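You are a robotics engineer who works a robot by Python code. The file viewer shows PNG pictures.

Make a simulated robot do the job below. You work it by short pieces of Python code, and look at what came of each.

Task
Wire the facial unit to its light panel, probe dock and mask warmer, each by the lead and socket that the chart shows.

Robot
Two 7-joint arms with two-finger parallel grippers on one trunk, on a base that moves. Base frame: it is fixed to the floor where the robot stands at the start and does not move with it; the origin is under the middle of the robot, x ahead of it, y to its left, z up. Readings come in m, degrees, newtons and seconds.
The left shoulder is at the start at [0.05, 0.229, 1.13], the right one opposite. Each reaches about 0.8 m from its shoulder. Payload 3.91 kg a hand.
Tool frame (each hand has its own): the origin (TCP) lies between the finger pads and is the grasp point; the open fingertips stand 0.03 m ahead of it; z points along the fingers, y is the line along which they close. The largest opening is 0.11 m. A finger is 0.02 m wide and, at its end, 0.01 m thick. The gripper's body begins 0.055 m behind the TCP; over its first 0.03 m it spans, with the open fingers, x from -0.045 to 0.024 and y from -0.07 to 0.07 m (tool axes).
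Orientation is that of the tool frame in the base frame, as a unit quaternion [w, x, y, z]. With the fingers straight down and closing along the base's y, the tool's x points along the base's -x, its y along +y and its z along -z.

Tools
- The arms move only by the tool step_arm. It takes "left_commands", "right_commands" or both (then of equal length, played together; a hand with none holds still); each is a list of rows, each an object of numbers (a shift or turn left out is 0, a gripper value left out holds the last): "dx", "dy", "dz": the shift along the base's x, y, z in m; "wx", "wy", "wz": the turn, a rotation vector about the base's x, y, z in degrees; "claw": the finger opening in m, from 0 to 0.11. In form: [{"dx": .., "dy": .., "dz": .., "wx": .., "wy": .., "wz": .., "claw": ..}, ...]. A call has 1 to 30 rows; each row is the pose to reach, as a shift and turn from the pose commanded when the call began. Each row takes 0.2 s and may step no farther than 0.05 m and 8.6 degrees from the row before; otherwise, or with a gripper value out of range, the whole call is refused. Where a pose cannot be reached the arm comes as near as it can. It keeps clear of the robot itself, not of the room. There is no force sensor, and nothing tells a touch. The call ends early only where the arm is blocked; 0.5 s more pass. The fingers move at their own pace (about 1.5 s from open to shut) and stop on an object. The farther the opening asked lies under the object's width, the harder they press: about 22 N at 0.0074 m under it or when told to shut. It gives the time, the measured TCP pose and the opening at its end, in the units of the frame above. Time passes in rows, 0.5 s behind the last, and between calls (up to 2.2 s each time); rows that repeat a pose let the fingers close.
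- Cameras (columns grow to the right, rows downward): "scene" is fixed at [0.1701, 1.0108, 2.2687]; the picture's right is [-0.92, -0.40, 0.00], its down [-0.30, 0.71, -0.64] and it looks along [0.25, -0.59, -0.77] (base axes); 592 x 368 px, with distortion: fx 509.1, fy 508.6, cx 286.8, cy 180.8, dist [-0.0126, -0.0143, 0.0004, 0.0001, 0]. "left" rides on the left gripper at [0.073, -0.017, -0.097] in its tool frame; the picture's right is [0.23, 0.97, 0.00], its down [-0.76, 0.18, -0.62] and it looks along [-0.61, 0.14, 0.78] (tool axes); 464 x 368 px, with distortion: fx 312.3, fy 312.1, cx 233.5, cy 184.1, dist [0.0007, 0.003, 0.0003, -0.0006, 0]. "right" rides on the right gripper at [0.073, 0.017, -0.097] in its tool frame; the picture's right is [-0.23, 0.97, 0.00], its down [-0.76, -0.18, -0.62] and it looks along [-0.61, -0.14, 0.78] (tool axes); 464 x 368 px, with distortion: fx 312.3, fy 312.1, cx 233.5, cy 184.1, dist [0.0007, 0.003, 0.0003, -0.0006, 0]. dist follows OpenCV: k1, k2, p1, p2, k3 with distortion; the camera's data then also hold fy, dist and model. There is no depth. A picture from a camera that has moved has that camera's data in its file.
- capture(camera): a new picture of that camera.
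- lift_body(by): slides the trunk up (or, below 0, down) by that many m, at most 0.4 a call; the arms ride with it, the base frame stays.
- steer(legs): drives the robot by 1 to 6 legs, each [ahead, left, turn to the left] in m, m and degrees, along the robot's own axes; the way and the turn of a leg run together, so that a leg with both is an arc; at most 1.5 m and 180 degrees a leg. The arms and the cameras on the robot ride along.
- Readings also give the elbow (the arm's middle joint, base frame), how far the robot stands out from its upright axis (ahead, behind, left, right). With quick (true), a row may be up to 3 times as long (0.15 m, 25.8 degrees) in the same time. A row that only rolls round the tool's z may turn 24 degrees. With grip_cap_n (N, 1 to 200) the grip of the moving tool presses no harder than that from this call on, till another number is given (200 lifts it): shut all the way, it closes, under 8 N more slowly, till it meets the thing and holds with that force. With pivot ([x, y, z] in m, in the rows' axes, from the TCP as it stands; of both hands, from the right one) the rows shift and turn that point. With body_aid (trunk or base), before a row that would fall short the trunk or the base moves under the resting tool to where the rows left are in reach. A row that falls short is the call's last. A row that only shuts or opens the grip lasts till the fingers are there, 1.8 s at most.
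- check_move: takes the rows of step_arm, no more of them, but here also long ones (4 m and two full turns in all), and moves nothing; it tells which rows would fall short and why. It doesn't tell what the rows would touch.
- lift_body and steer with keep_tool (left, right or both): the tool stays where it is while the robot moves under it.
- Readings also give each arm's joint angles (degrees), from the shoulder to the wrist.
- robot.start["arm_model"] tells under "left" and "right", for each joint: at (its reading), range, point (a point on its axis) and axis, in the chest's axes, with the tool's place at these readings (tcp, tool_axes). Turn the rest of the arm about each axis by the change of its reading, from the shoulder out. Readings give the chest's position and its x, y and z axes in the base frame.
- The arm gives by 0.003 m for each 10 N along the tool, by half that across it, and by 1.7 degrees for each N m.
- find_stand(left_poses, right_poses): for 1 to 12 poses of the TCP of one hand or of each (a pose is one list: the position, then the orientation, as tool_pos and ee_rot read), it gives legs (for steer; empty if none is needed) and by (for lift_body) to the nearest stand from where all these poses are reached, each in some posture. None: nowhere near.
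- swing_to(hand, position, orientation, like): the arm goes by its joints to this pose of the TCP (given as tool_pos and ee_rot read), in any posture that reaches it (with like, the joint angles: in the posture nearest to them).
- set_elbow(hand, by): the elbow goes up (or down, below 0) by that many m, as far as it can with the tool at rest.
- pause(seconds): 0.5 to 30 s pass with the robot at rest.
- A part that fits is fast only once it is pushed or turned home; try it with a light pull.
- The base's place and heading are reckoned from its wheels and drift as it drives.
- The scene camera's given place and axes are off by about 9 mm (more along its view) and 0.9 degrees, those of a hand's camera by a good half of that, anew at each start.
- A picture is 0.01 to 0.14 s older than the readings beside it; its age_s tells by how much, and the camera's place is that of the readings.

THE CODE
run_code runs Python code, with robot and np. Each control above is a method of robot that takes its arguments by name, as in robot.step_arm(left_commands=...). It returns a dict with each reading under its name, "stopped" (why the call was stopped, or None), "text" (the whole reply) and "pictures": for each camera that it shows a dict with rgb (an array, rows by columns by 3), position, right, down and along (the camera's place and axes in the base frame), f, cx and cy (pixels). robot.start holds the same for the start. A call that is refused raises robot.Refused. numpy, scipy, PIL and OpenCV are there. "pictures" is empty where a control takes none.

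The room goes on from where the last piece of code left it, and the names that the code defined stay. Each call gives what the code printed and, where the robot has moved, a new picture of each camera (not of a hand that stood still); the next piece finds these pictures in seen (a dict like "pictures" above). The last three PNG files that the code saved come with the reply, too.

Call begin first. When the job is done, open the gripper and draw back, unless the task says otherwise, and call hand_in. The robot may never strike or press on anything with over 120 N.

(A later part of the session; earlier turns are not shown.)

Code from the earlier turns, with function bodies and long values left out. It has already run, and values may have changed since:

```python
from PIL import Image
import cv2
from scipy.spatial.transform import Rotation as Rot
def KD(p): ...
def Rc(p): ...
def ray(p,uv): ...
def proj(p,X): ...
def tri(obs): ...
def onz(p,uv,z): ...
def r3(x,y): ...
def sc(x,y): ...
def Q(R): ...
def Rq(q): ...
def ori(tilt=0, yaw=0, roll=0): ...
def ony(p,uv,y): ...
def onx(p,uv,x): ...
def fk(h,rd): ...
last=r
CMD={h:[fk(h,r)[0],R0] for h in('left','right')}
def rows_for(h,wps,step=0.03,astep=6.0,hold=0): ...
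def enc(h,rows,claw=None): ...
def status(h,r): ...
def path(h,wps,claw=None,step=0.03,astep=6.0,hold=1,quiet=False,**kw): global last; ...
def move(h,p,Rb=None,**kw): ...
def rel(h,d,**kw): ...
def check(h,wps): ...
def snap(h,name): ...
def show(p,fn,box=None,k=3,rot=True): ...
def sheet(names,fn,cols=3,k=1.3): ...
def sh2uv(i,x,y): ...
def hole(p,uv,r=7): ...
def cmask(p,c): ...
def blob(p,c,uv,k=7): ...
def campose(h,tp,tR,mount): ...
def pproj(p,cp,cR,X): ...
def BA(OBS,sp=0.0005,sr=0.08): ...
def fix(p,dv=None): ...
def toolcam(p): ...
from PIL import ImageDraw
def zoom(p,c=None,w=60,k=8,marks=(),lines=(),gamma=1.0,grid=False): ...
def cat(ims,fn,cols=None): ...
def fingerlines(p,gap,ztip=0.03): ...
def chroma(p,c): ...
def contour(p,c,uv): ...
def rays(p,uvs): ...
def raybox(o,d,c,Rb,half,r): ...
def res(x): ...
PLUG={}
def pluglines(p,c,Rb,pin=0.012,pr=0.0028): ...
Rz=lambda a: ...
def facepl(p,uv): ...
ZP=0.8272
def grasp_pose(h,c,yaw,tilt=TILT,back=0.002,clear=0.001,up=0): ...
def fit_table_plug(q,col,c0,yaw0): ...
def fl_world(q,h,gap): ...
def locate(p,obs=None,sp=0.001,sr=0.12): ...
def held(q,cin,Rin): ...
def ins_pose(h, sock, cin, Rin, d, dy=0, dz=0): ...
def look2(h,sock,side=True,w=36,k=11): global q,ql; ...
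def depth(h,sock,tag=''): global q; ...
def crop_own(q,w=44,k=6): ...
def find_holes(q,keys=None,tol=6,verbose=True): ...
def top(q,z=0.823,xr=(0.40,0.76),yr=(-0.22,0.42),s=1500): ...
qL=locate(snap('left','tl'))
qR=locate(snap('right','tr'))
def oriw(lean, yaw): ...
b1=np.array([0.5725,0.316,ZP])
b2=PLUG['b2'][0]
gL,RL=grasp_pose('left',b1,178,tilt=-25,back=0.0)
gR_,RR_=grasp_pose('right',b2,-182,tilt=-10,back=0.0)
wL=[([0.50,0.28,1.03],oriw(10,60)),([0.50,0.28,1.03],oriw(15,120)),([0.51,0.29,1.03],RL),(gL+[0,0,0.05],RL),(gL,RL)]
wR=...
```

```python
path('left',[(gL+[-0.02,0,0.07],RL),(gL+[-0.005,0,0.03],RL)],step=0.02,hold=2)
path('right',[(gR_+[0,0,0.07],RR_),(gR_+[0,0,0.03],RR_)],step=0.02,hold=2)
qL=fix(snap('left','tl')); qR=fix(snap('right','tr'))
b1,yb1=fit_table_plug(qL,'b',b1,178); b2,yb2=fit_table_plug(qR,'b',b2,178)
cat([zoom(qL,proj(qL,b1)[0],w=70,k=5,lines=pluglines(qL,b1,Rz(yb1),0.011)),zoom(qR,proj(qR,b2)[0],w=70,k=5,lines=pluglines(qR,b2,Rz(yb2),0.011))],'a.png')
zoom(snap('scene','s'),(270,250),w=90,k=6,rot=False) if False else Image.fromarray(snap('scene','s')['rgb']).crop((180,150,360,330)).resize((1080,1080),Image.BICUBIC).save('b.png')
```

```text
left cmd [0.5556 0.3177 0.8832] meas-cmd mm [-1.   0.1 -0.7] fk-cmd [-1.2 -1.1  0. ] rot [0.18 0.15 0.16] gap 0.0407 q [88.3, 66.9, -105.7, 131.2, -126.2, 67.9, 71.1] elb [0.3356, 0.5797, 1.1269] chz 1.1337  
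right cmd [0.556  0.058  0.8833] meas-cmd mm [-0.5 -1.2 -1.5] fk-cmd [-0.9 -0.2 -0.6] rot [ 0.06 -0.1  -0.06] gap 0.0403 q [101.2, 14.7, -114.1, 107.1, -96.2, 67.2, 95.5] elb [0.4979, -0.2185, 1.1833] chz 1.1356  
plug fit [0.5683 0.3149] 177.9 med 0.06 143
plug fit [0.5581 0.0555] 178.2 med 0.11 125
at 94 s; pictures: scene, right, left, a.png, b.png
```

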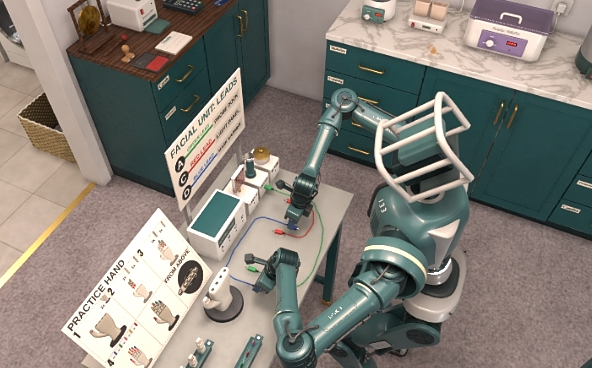

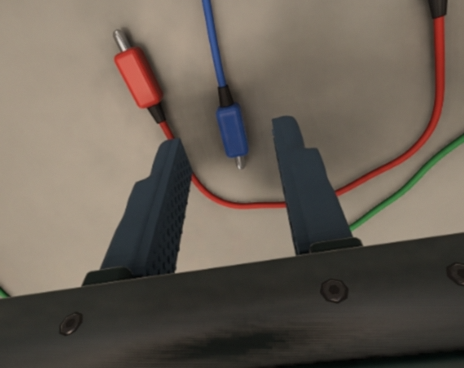

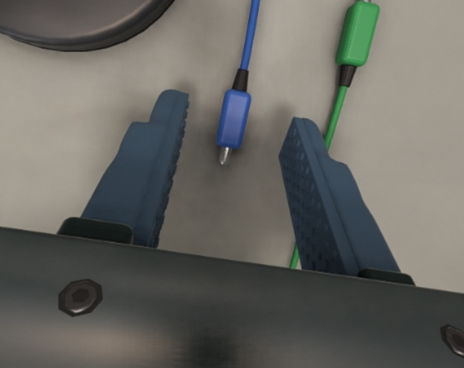

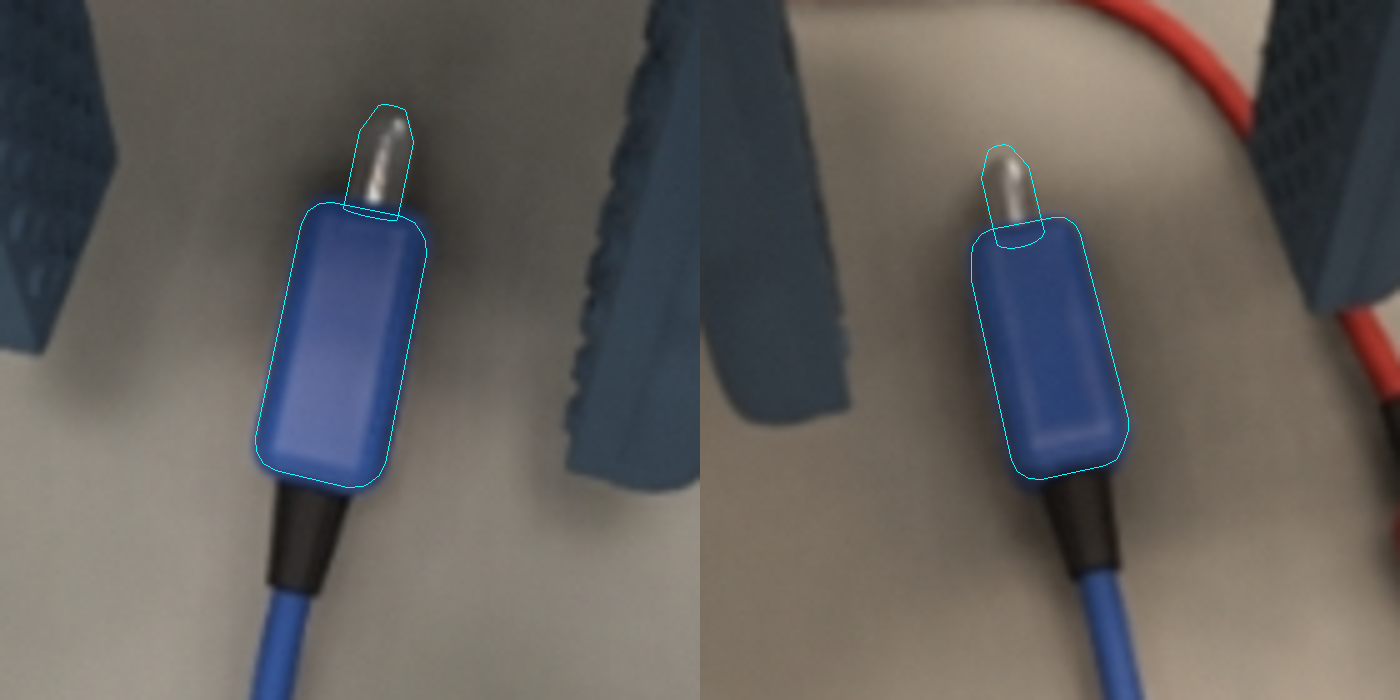

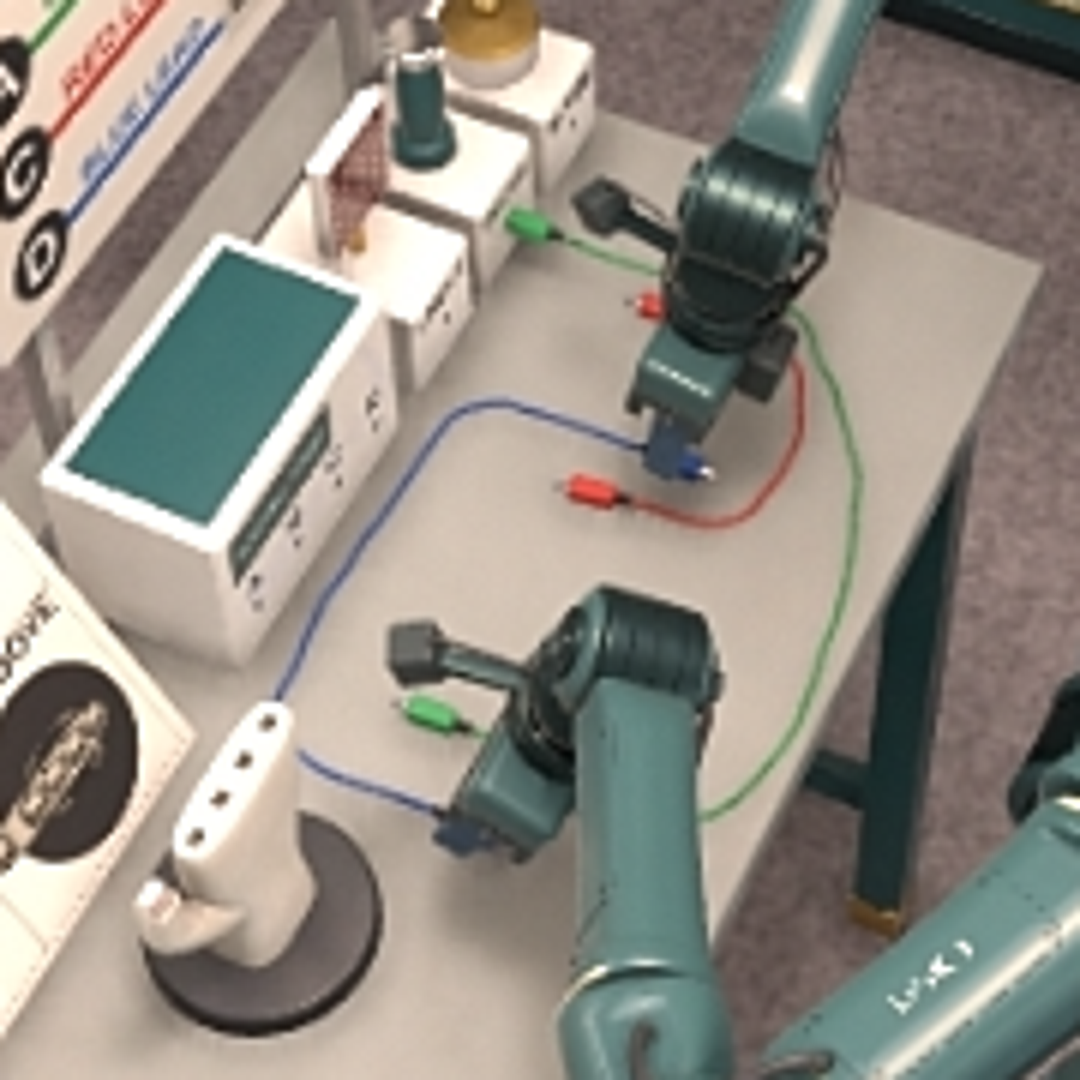

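```python
b1=np.array([0.570,0.3153,ZP]); b2=np.array([0.5595,0.0558,ZP])
gL,RL=grasp_pose('left',b1,178,tilt=-25,back=0.0); gR_,RR_=grasp_pose('right',b2,-182,tilt=-10,back=0.0,clear=0.0015)
path('left',[(gL+[0,0,0.02],RL),(gL,RL)],claw=0.028,step=0.008,hold=2)
path('right',[(gR_+[0,0,0.02],RR_),(gR_,RR_)],claw=0.026,step=0.008,hold=2)
move('left',gL,claw=0.0,hold=4); move('right',gR_,claw=0.0,hold=4)
def both(wl,wr,n,hold=1,clawL=None,clawR=None):
    # straight interpolation of both hands to one pose each, in n rows
    global last
    out={}
    for h,(p,Rb),cl in(('left',wl,clawL),('right',wr,clawR)):
        p0,Ra=CMD[h]; rv=(Rb*Ra.inv()).as_rotvec(); p=np.array(p,float)
        rows=[(p0+(p-p0)*i/n,Rot.from_rotvec(rv*i/n)*Ra) for i in range(1,n+1)]; rows+=[rows[-1]]*hold
        out[h]=(enc(h,rows,cl),rows[-1])
    r=robot.step_arm(left_commands=out['left'][0],right_commands=out['right'][0]); last=r
    for h in out: CMD[h]=list(out[h][1]); status(h,r)
    if r['stopped']: print(r['text']); raise RuntimeError('stopped')
both((gL+[0,0,0.02],RL),(gR_+[0,0,0.02],RR_),4)
```

```text
left cmd [0.5581 0.317  0.8532] meas-cmd mm [-0.3 -1.4  0.1] fk-cmd [ 0.3 -0.2  1.1] rot [0.18 0.15 0.16] gap 0.0286 q [83.8, 64.9, -107.0, 128.4, -131.4, 65.0, 73.2] elb [0.3411, 0.5707, 1.1114] chz 1.1356  
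right cmd [0.5542 0.0576 0.8538] meas-cmd mm [-1.3 -0.4 -0.6] fk-cmd [0.2 1.  0.7] rot [ 0.06 -0.1  -0.06] gap 0.0255 q [98.0, 13.7, -116.1, 105.8, -99.8, 65.3, 96.8] elb [0.5004, -0.214, 1.1672] chz 1.1356  
left cmd [0.5581 0.317  0.8532] meas-cmd mm [-0.4 -1.4  0.1] fk-cmd [0.3 0.5 1.1] rot [0.18 0.15 0.16] gap 0.0121 q [83.8, 65.0, -107.0, 128.4, -131.4, 65.0, 73.2] elb [0.345, 0.5734, 1.1126] chz 1.1356  
right cmd [0.5542 0.0576 0.8538] meas-cmd mm [-1.1 -0.5 -0.3] fk-cmd [0.2 1.  0.7] rot [ 0.06 -0.1  -0.06] gap 0.0121 q [98.0, 13.7, -116.1, 105.8, -99.8, 65.3, 96.8] elb [0.5004, -0.214, 1.1672] chz 1.1356  
left cmd [0.5581 0.317  0.8732] meas-cmd mm [-0.8 -0.5 -0.1] fk-cmd [-0.5  0.6  0.5] rot [0.06 0.15 0.13] gap 0.0121 q [85.9, 66.0, -105.3, 129.9, -128.0, 67.1, 71.6] elb [0.3375, 0.5754, 1.1211] chz 1.1356  
right cmd [0.5542 0.0576 0.8738] meas-cmd mm [-1.9 -1.9  0.4] fk-cmd [-1.4  1.2  0.9] rot [ 0.06 -0.1  -0.06] gap 0.0121 q [100.0, 14.5, -114.3, 107.1, -97.5, 67.0, 96.2] elb [0.499, -0.2201, 1.1818] chz 1.1356
at 101 s; pictures: scene, right, left
```

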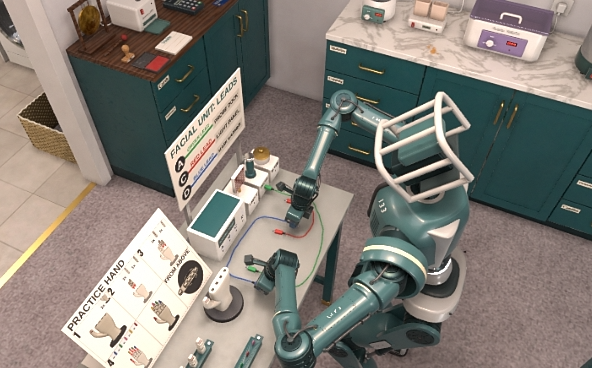

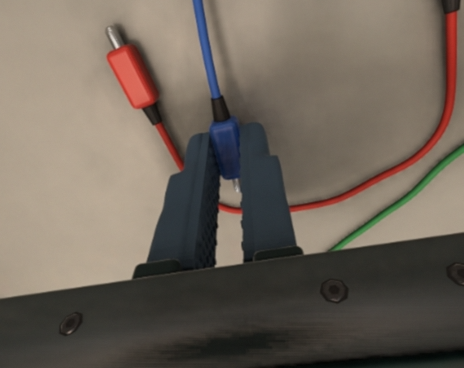

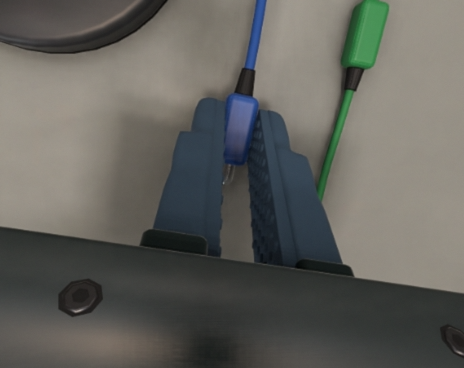

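```python
both(([0.56,0.315,0.96],RL),([0.56,0.03,0.96],RR_),8,hold=0)
both(([0.55,0.30,1.03],ori(-15,160)),([0.55,-0.03,1.03],ori(-8,-162)),8,hold=3)
def scn(fn='b.png',box=(180,140,380,330),k=6): 
    im=Image.fromarray(snap('scene','s')['rgb']).crop(box); im.resize((im.width*k,im.height*k),Image.BICUBIC).save(fn)
scn()
```

```text
left cmd [0.56  0.315 0.96 ] meas-cmd mm [-1.5 -1.4 -0.2] fk-cmd [ 0.3 -1.6  0.1] rot [0.06 0.15 0.13] gap 0.0121 q [95.0, 67.6, -96.6, 132.3, -112.6, 76.4, 66.1] elb [0.3338, 0.5795, 1.1454] chz 1.1372  
right cmd [0.56 0.03 0.96] meas-cmd mm [-1.2 -1.6  0.4] fk-cmd [-0.2 -1.7  0.3] rot [ 0.07  0.01 -0.06] gap 0.0121 q [109.1, 21.8, -108.6, 110.8, -87.3, 73.1, 89.2] elb [0.4785, -0.2546, 1.2298] chz 1.1372  
left cmd [0.55 0.3  1.03] meas-cmd mm [-1.3 -1.3  0.2] fk-cmd [-0.5 -1.4 -0.4] rot [ 0.06 -0.07  0.02] gap 0.0121 q [102.6, 64.1, -89.6, 125.8, -88.8, 85.2, 42.3] elb [0.3468, 0.5697, 1.1729] chz 1.1429  
right cmd [ 0.55 -0.03  1.03] meas-cmd mm [ 0.6 -1.7 -0.6] fk-cmd [ 0.3 -1.4 -0.4] rot [-0.23  0.07 -0.01] gap 0.0121 q [114.4, 36.1, -103.0, 116.2, -78.6, 79.3, 59.8] elb [0.4362, -0.3245, 1.2479] chz 1.1429
at 105 s; pictures: scene, right, left, b.png
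```

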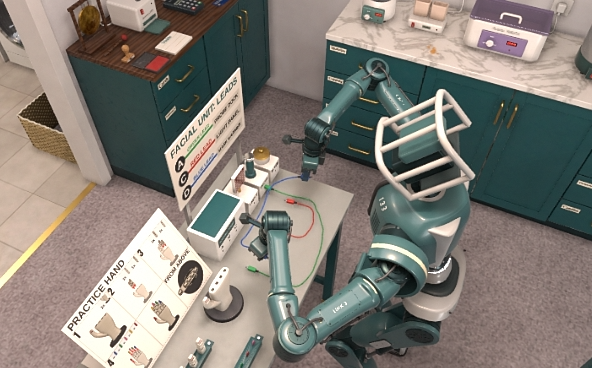

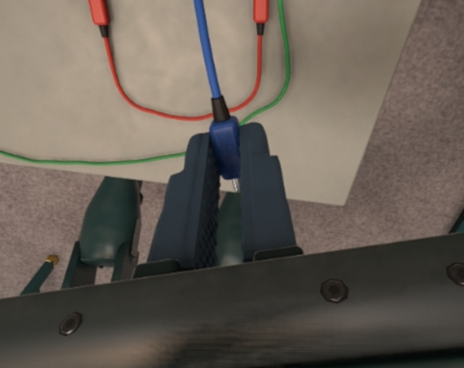

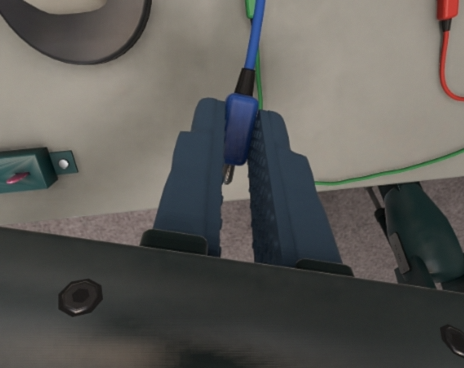

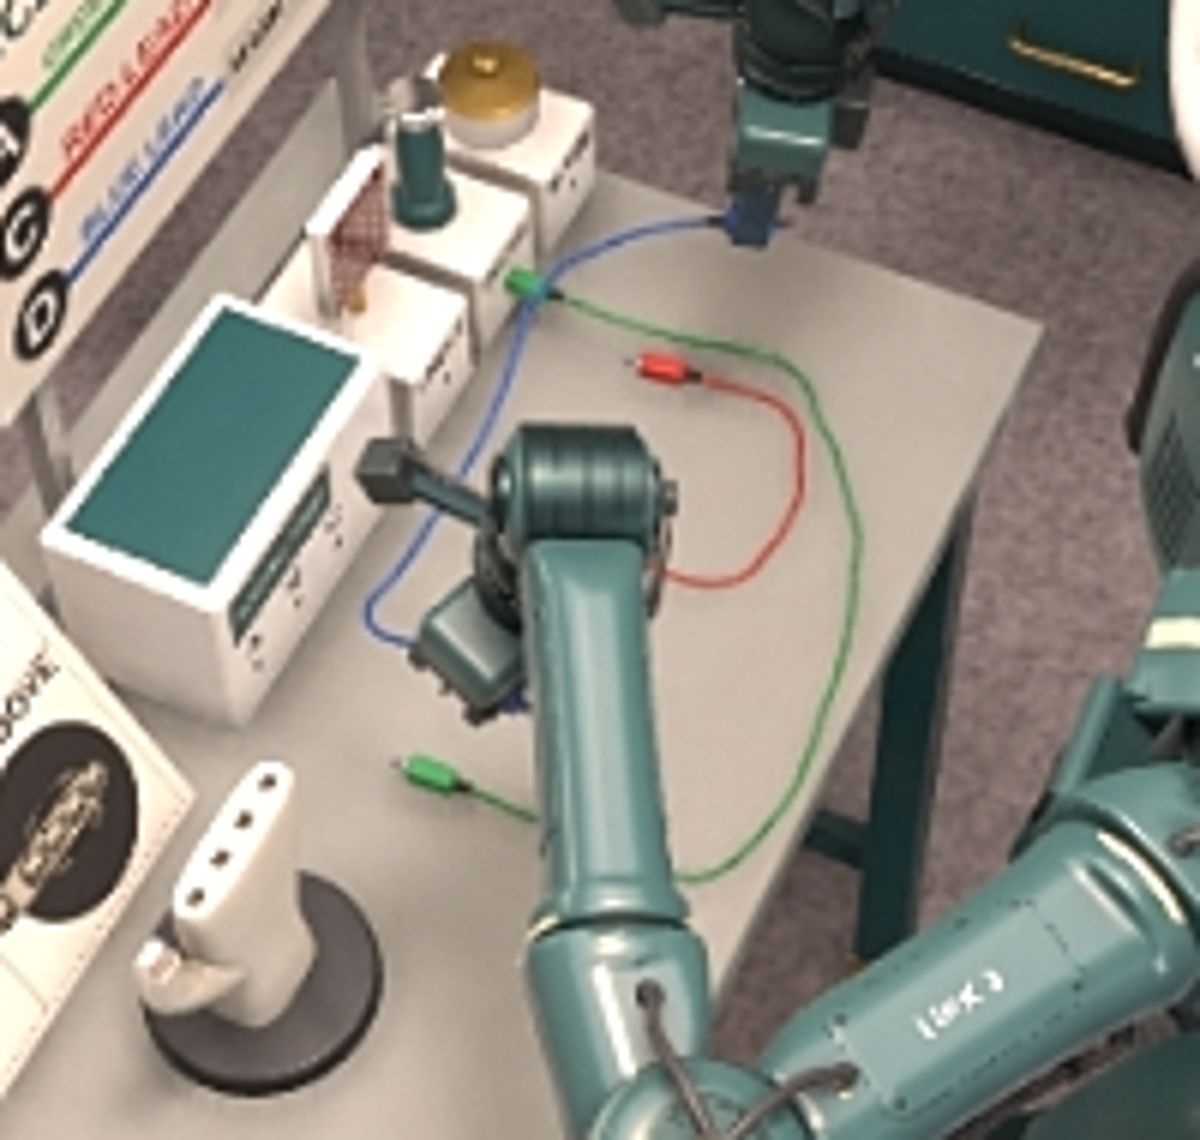

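```python
both(([0.53,0.28,1.03],ori(0,90)),([0.53,-0.13,1.03],ori(0,-90)),14,hold=3)
scn()
```

```text
left cmd [0.53 0.28 1.03] meas-cmd mm [-1.1 -2.   1.2] fk-cmd [-0.4 -1.8  0.6] rot [-0.08 -0.08 -0.  ] gap 0.0121 q [102.0, 54.9, -88.7, 119.7, -78.4, 96.0, -24.5] elb [0.3876, 0.5414, 1.1841] chz 1.1434  
right cmd [ 0.53 -0.13  1.03] meas-cmd mm [-0.5 -1.7 -1.3] fk-cmd [-0.5 -1.5 -0.6] rot [-0.16 -0.    0.16] gap 0.0121 q [111.1, 53.4, -99.6, 119.6, -75.5, 90.4, -24.9] elb [0.3866, -0.3946, 1.2141] chz 1.1434
at 109 s; pictures: scene, right, left, b.png
```

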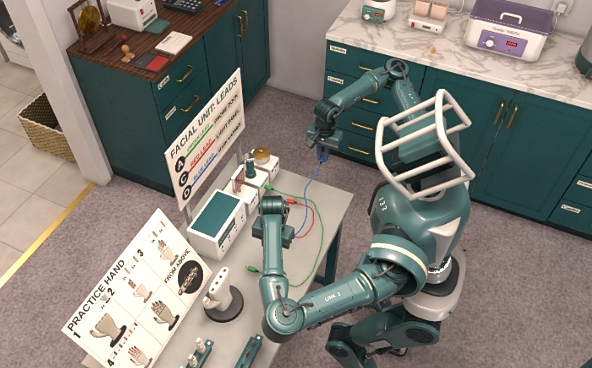

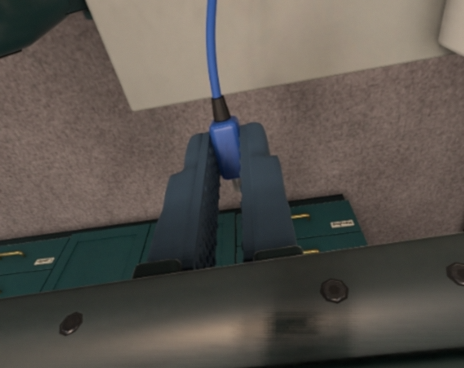

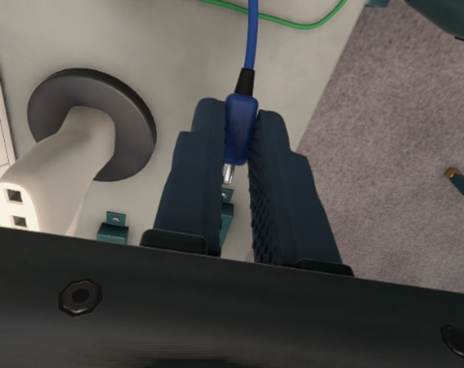

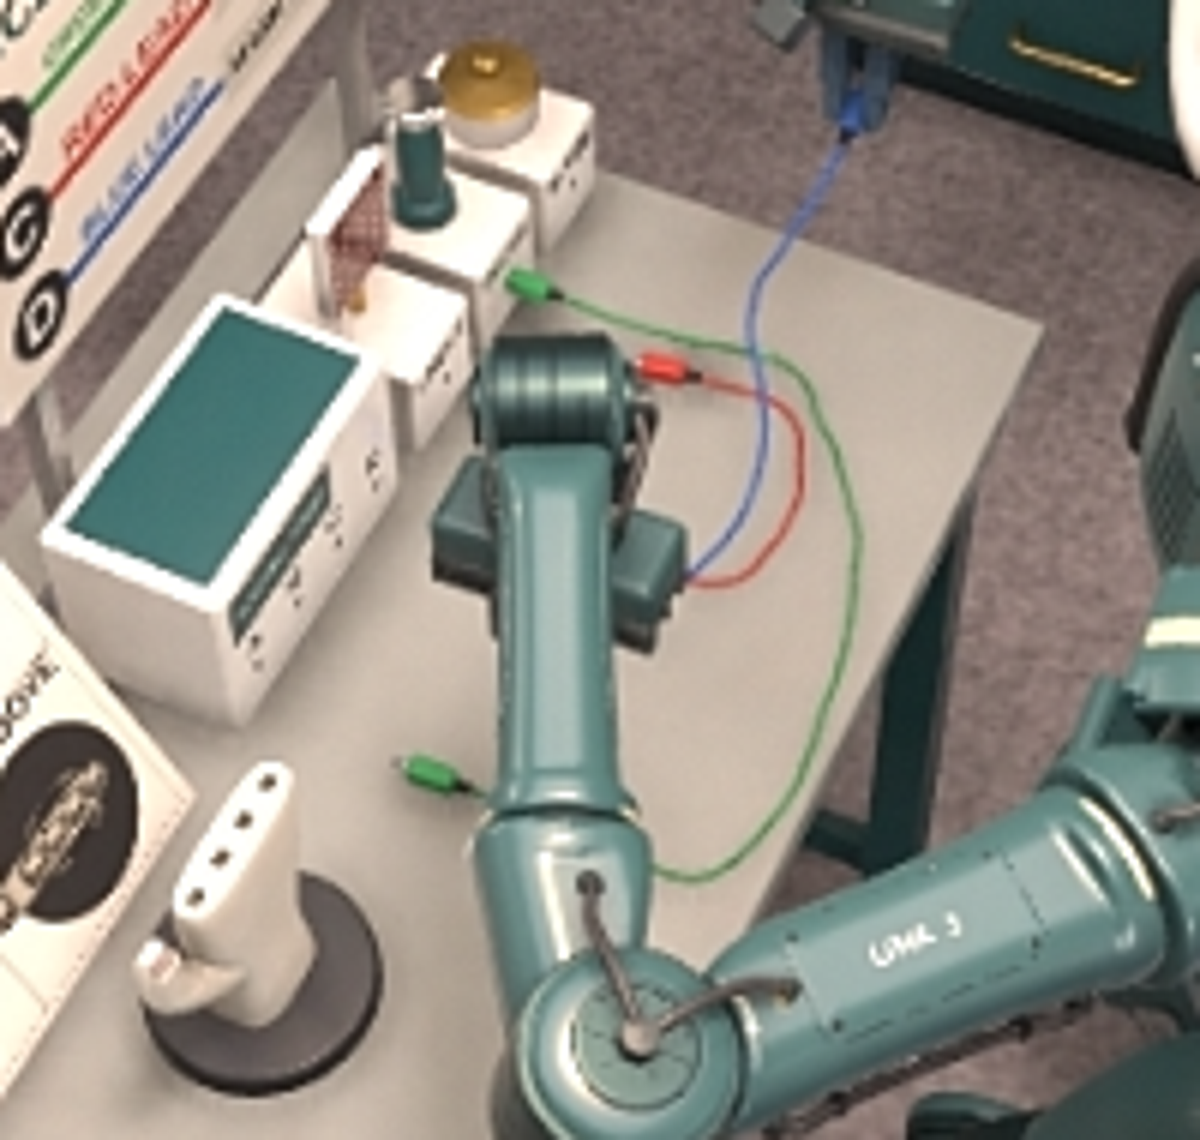

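```python
both(([0.57,0.23,1.01],ori(-8,45)),([0.57,-0.135,1.01],ori(-4,-45)),9,hold=0)
both(([0.59,0.20,0.98],ori(-15,8)),([0.59,-0.13,0.98],ori(-8,-8)),9,hold=3)
scn()
```

```text
left cmd [0.57 0.23 1.01] meas-cmd mm [ 0.2 -2.4  0.2] fk-cmd [ 0.4 -2.1  0.1] rot [-0.15  0.01  0.17] gap 0.0121 q [96.4, 44.2, -87.3, 106.0, -75.8, 93.0, -72.1] elb [0.4324, 0.5002, 1.1679] chz 1.1393  
right cmd [ 0.57  -0.135  1.01 ] meas-cmd mm [-1.4  0.1 -1.1] fk-cmd [-0.4 -0.3 -0.1] rot [-0.21 -0.06 -0.32] gap 0.0121 q [105.4, 51.1, -98.0, 109.3, -75.9, 89.9, -77.1] elb [0.4021, -0.3886, 1.1953] chz 1.1393  
left cmd [0.59 0.2  0.98] meas-cmd mm [ 0.3 -2.2 -0.8] fk-cmd [-0.8 -1.4 -0. ] rot [-0.   -0.02 -0.13] gap 0.0121 q [90.9, 33.2, -86.9, 92.6, -75.1, 99.1, -111.1] elb [0.4666, 0.4519, 1.143] chz 1.1393  
right cmd [ 0.59 -0.13  0.98] meas-cmd mm [ 0.4 -1.3 -0.9] fk-cmd [ 0.2 -0.6 -0. ] rot [ 0.12 -0.19  0.06] gap 0.0121 q [98.9, 46.0, -96.5, 100.9, -77.0, 92.3, -117.5] elb [0.4229, -0.3656, 1.1753] chz 1.1393
at 114 s; pictures: scene, right, left, b.png
```

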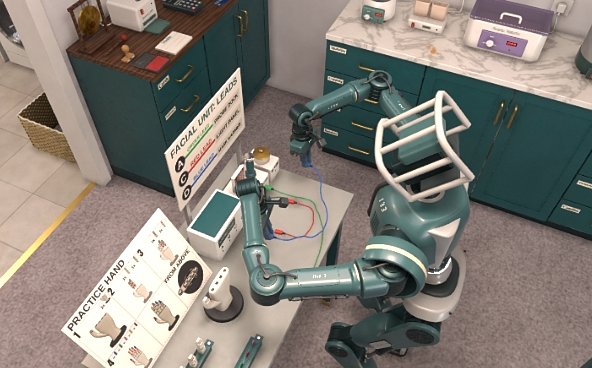

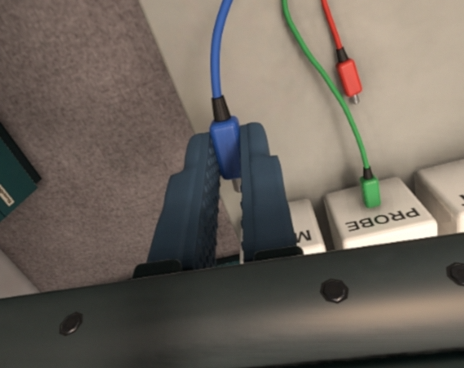

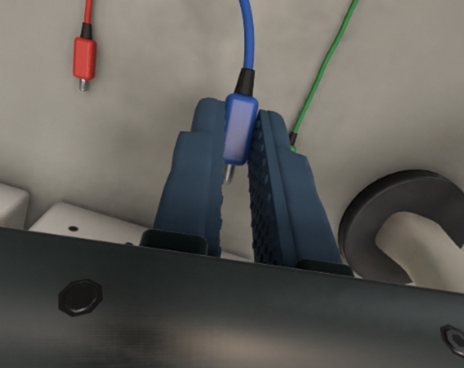

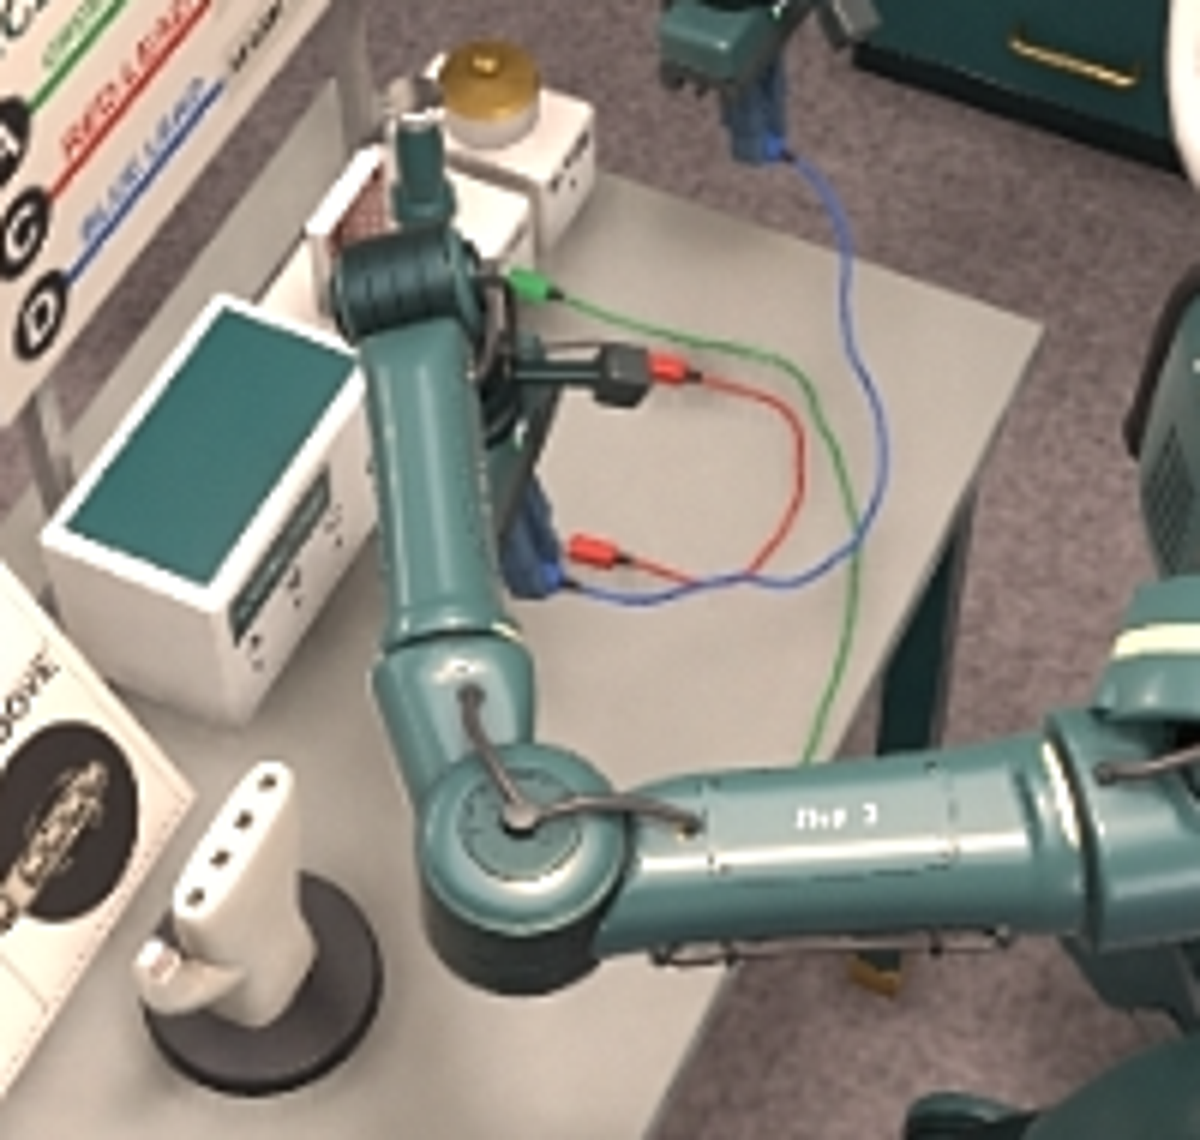

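```python
gL,RL=grasp_pose('left',[0.568,0.213,ZP],20,tilt=-25,back=0.0,up=0.0005); gR_,RR_=grasp_pose('right',[0.60,-0.125,ZP],-12,tilt=-10,back=0.0,clear=0.0015,up=0.0005)
both((gL+[0,0,0.06],RL),(gR_+[0,0,0.06],RR_),8,hold=1)
both((gL+[0,0,0.012],RL),(gR_+[0,0,0.012],RR_),8,hold=2)
scn()
```

```text
left cmd [0.5807 0.2185 0.9137] meas-cmd mm [-0.3 -0.2 -0.7] fk-cmd [-0.2 -0.2 -1.1] rot [ 0.16  0.02 -0.09] gap 0.0121 q [84.2, 36.8, -90.3, 88.9, -70.8, 94.0, -107.7] elb [0.4587, 0.4729, 1.1087] chz 1.1328  
right cmd [ 0.605  -0.1245  0.9143] meas-cmd mm [-1.4 -0.7  0.3] fk-cmd [ 0.5 -0.3 -0.6] rot [-0.03 -0.08 -0.1 ] gap 0.0121 q [93.4, 42.7, -100.4, 95.3, -79.5, 86.1, -116.7] elb [0.4366, -0.356, 1.1415] chz 1.1328  
left cmd [0.5807 0.2185 0.8657] meas-cmd mm [-1.4 -1.  -0.7] fk-cmd [-0.1 -1.2 -1.2] rot [ 0.17 -0.   -0.11] gap 0.0121 q [79.5, 35.7, -92.0, 86.7, -74.5, 89.9, -110.0] elb [0.4555, 0.4642, 1.0827] chz 1.1328  
right cmd [ 0.605  -0.1245  0.8663] meas-cmd mm [-1.3 -1.1 -0.5] fk-cmd [ 0.1 -0.4 -1. ] rot [-0.02 -0.08  0.02] gap 0.0121 q [88.3, 41.8, -102.1, 93.7, -83.3, 81.4, -117.5] elb [0.4424, -0.3486, 1.1222] chz 1.1328
at 118 s; pictures: scene, right, left, b.png
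```

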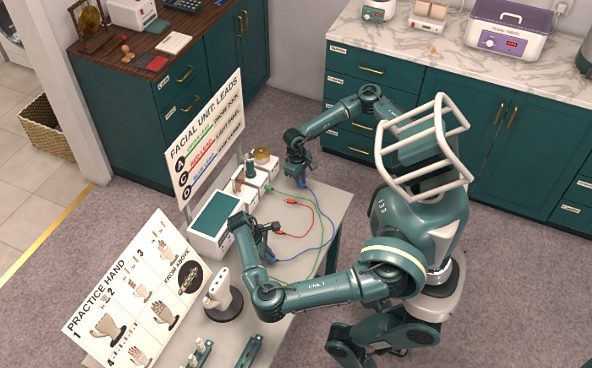

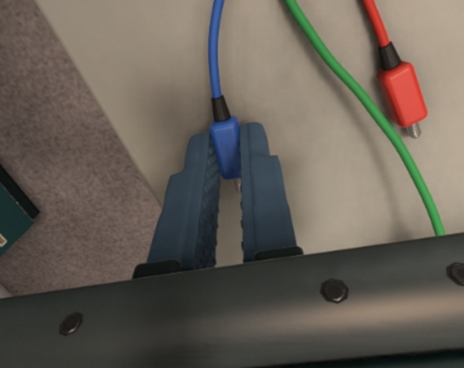

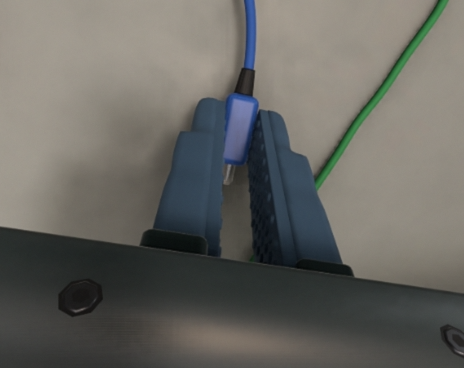

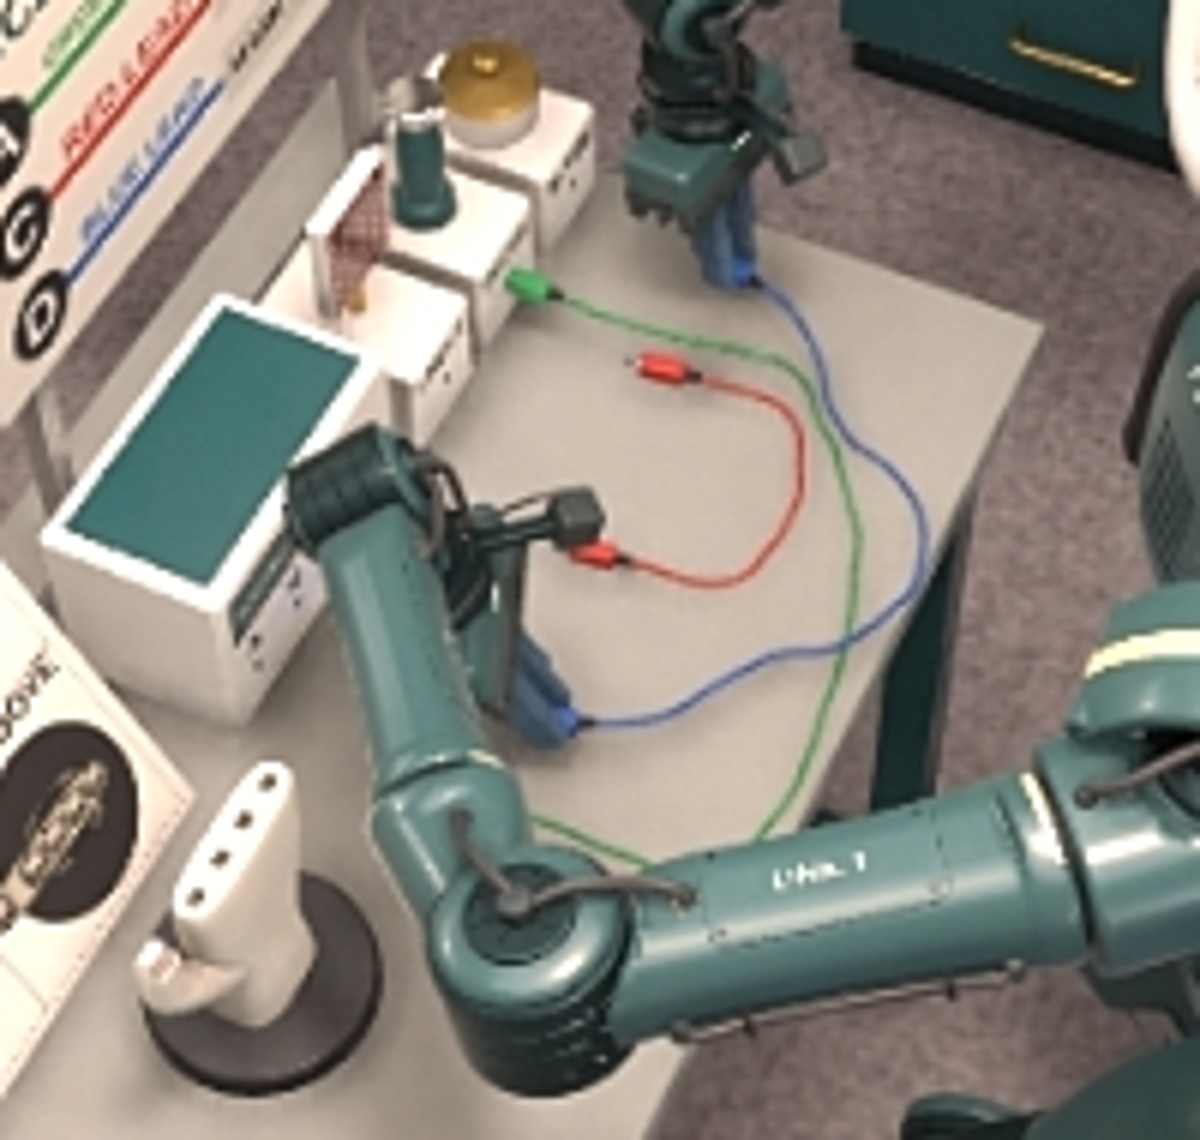

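```python
gR_=gR_+[0.015,0,0]; gL=gL+[0.004,0,0]
both((gL+[0,0,0.008],RL),(gR_+[0,0,0.008],RR_),3,hold=0)
both((gL,RL),(gR_,RR_),4,hold=2)
move('right',gR_,claw=0.02,hold=4); a=snap('right','t')
move('right',gR_,claw=0.034,hold=4); b=snap('right','t')
cat([zoom(a,(225,150),w=70,k=5),zoom(b,(225,150),w=70,k=5)],'a.png'); scn()
```

```text
left cmd [0.5847 0.2185 0.8617] meas-cmd mm [-1.4 -1.1 -0.7] fk-cmd [ 1.  -0.7 -1.2] rot [0.19 0.03 0.02] gap 0.0121 q [79.2, 35.0, -92.1, 85.0, -74.7, 89.9, -111.0] elb [0.4592, 0.4606, 1.0848] chz 1.1328  
right cmd [ 0.62   -0.1245  0.8623] meas-cmd mm [-1.4 -1.1 -0.2] fk-cmd [ 0.1  0.3 -1.9] rot [-0.02 -0.08  0.02] gap 0.0121 q [87.5, 39.7, -101.8, 89.2, -83.0, 81.5, -119.8] elb [0.4485, -0.3419, 1.116] chz 1.1328  
left cmd [0.5847 0.2185 0.8537] meas-cmd mm [-1.1 -1.2  0.4] fk-cmd [-0.2 -0.9 -0.6] rot [ 0.3   0.05 -0.  ] gap 0.0121 q [78.5, 34.9, -92.4, 84.9, -75.3, 89.2, -111.2] elb [0.4591, 0.4589, 1.0793] chz 1.1328  
right cmd [ 0.62   -0.1245  0.8543] meas-cmd mm [-1.3 -0.6 -0.3] fk-cmd [ 0.2 -0.4 -1.2] rot [-0.02 -0.08  0.02] gap 0.0121 q [86.8, 39.6, -102.1, 88.9, -83.6, 80.7, -119.9] elb [0.4484, -0.3411, 1.115] chz 1.1328  
right cmd [ 0.62   -0.1245  0.8543] meas-cmd mm [-1.3 -0.6 -0.3] fk-cmd [ 0.2 -0.4 -1.2] rot [-0.02 -0.08  0.02] gap 0.0198 q [86.8, 39.6, -102.1, 88.9, -83.6, 80.7, -119.9] elb [0.4484, -0.3411, 1.115] chz 1.1328  
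right cmd [ 0.62   -0.1245  0.8543] meas-cmd mm [-1.3 -0.6 -0.3] fk-cmd [ 0.2 -0.4 -1.2] rot [-0.02 -0.08  0.02] gap 0.034 q [86.8, 39.6, -102.1, 88.9, -83.6, 80.7, -119.9] elb [0.4484, -0.3411, 1.115] chz 1.1328
at 124 s; pictures: scene, right, left, a.png, b.png
```

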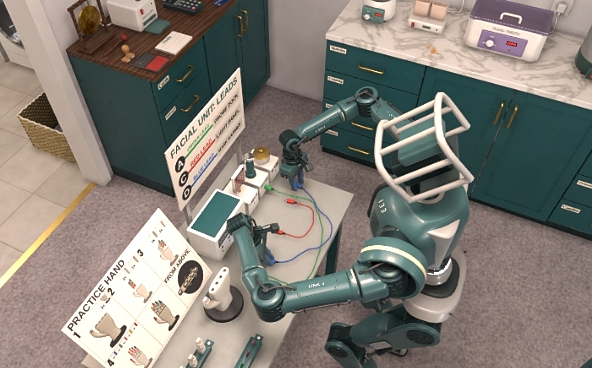

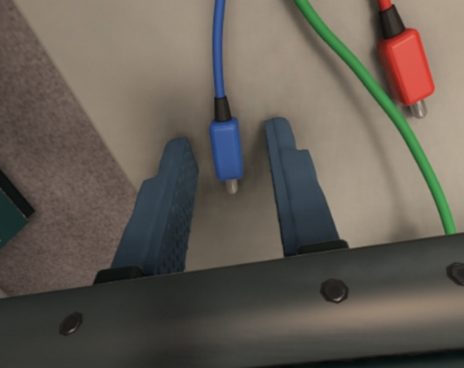

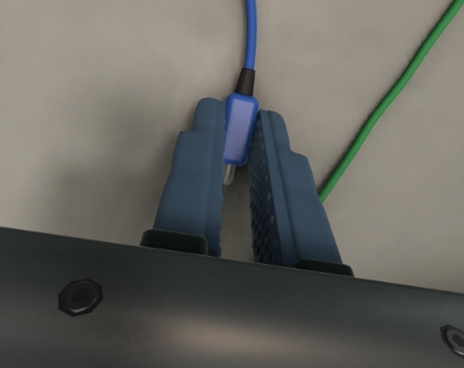

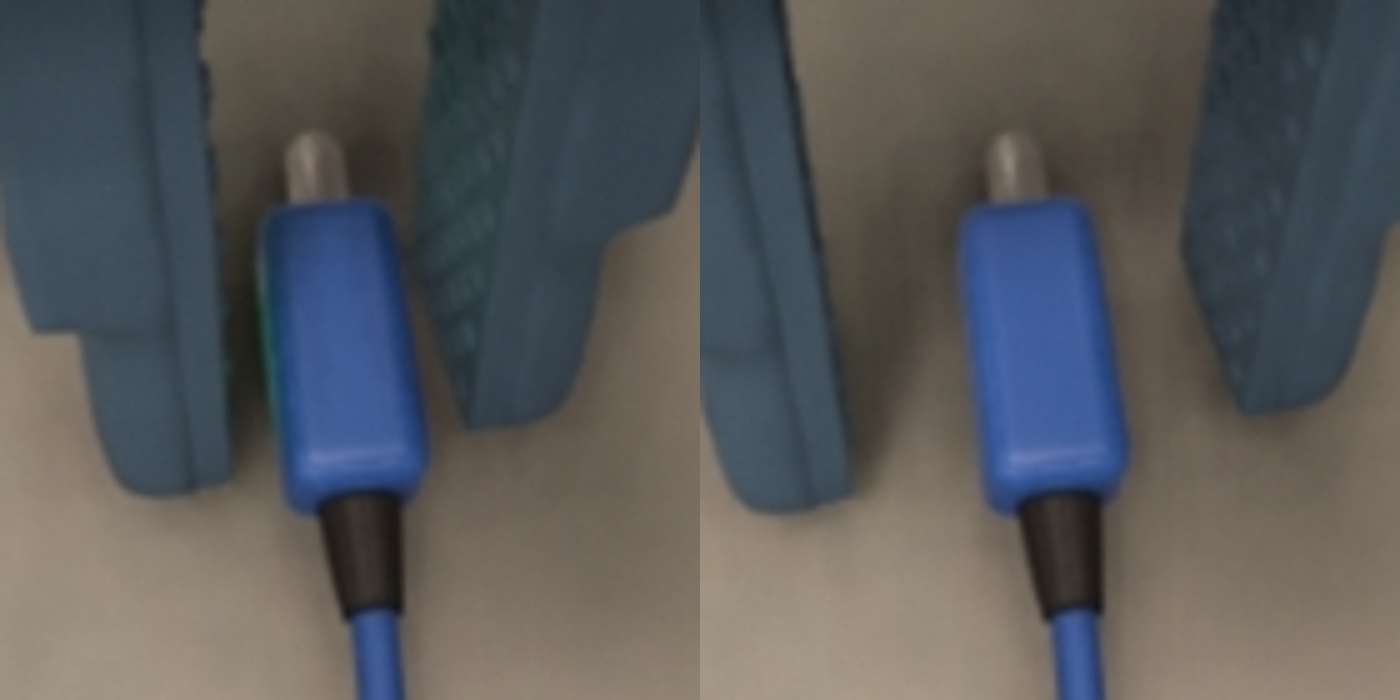

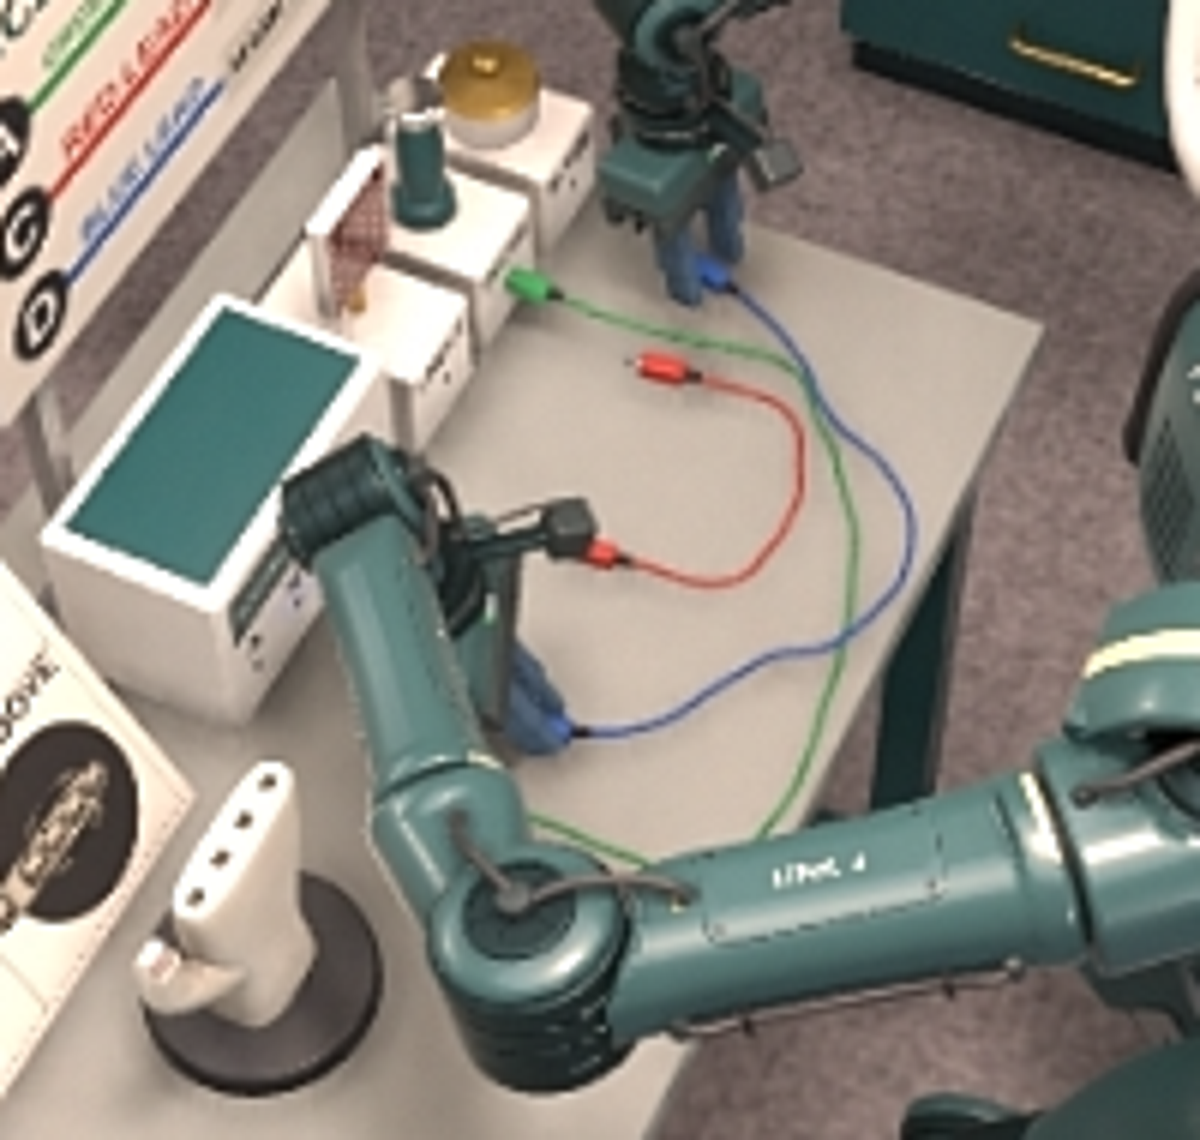

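```python
move('left',gL,claw=0.02,hold=3); move('left',gL,claw=0.034,hold=3)
both((gL+[-0.005,0,0.05],RL),(gR_+[0,0,0.05],RR_),5,hold=0)
move('left',[0.55,0.21,0.97],ori(5,0),claw=0.11,hold=3)
h='right'; c,yw=PLUG['r2']
gp,gR=grasp_pose(h,c,yw,up=0.035)
path(h,[([0.60,-0.09,0.92],ori(10,0)),(gp+[-0.01,0,0],gR)],claw=0.04,hold=3)
q=locate(snap(h,'t')); c2,yw2=fit_table_plug(q,'r',c,yw)
zoom(q,proj(q,c)[0],w=80,k=6,lines=pluglines(q,c2,Rz(yw2),0.011)).save('a.png')
qL=locate(snap('left','tl')); top(qL).save('b.png')
```

```text
left cmd [0.5847 0.2185 0.8537] meas-cmd mm [-1.  -1.1  0.5] fk-cmd [-0.4 -1.1 -0.5] rot [0.19 0.03 0.02] gap 0.0199 q [78.5, 34.9, -92.4, 84.9, -75.2, 89.2, -111.2] elb [0.4591, 0.4589, 1.0793] chz 1.1328  
left cmd [0.5847 0.2185 0.8537] meas-cmd mm [-1.  -1.2  0.5] fk-cmd [-0.4 -1.1 -0.5] rot [0.19 0.03 0.02] gap 0.0337 q [78.5, 34.9, -92.4, 84.9, -75.2, 89.2, -111.2] elb [0.4591, 0.4589, 1.0793] chz 1.1328  
left cmd [0.5797 0.2185 0.9037] meas-cmd mm [-0.8 -1.7  1.2] fk-cmd [ 0.5 -1.7 -0.6] rot [0.08 0.01 0.05] gap 0.0337 q [82.7, 36.5, -89.8, 88.7, -72.1, 93.6, -107.7] elb [0.455, 0.4659, 1.102] chz 1.1328  
right cmd [ 0.62   -0.1245  0.9043] meas-cmd mm [-1.  -2.5 -0.1] fk-cmd [ 0.2 -1.4 -1.5] rot [ 0.08 -0.09 -0.11] gap 0.034 q [91.2, 41.0, -99.4, 91.0, -80.6, 86.1, -119.1] elb [0.4425, -0.3492, 1.1351] chz 1.1328  
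left cmd [0.55 0.21 0.97] meas-cmd mm [-1.2 -0.9  0. ] fk-cmd [ 0.1 -0.2  0.9] rot [-0.   -0.16  0.11] gap 0.11 q [93.4, 42.6, -89.4, 118.2, -91.5, 90.2, -104.1] elb [0.4377, 0.4961, 1.1518] chz 1.1371  
right cmd [ 0.5917 -0.0438  0.8884] meas-cmd mm [-0.4 -1.2 -2.1] fk-cmd [ 0.5 -0.5 -0.5] rot [ 0.08 -0.18 -0.1 ] gap 0.0401 q [91.4, 38.1, -105.3, 116.9, -115.9, 71.6, -101.2] elb [0.4505, -0.3345, 1.1348] chz 1.1365  
no holes
plug fit [ 0.615 -0.045] 6.2 med 0.08 122
locate left ['A', 'B', 'C', 'D'] dv [0.3 0.  0.7] [-0.   -0.04  0.  ] res [ 0.1  0.  -0.   0.  -0.  -0.  -0.   0. ]
at 131 s; pictures: scene, right, left, a.png, b.png
```

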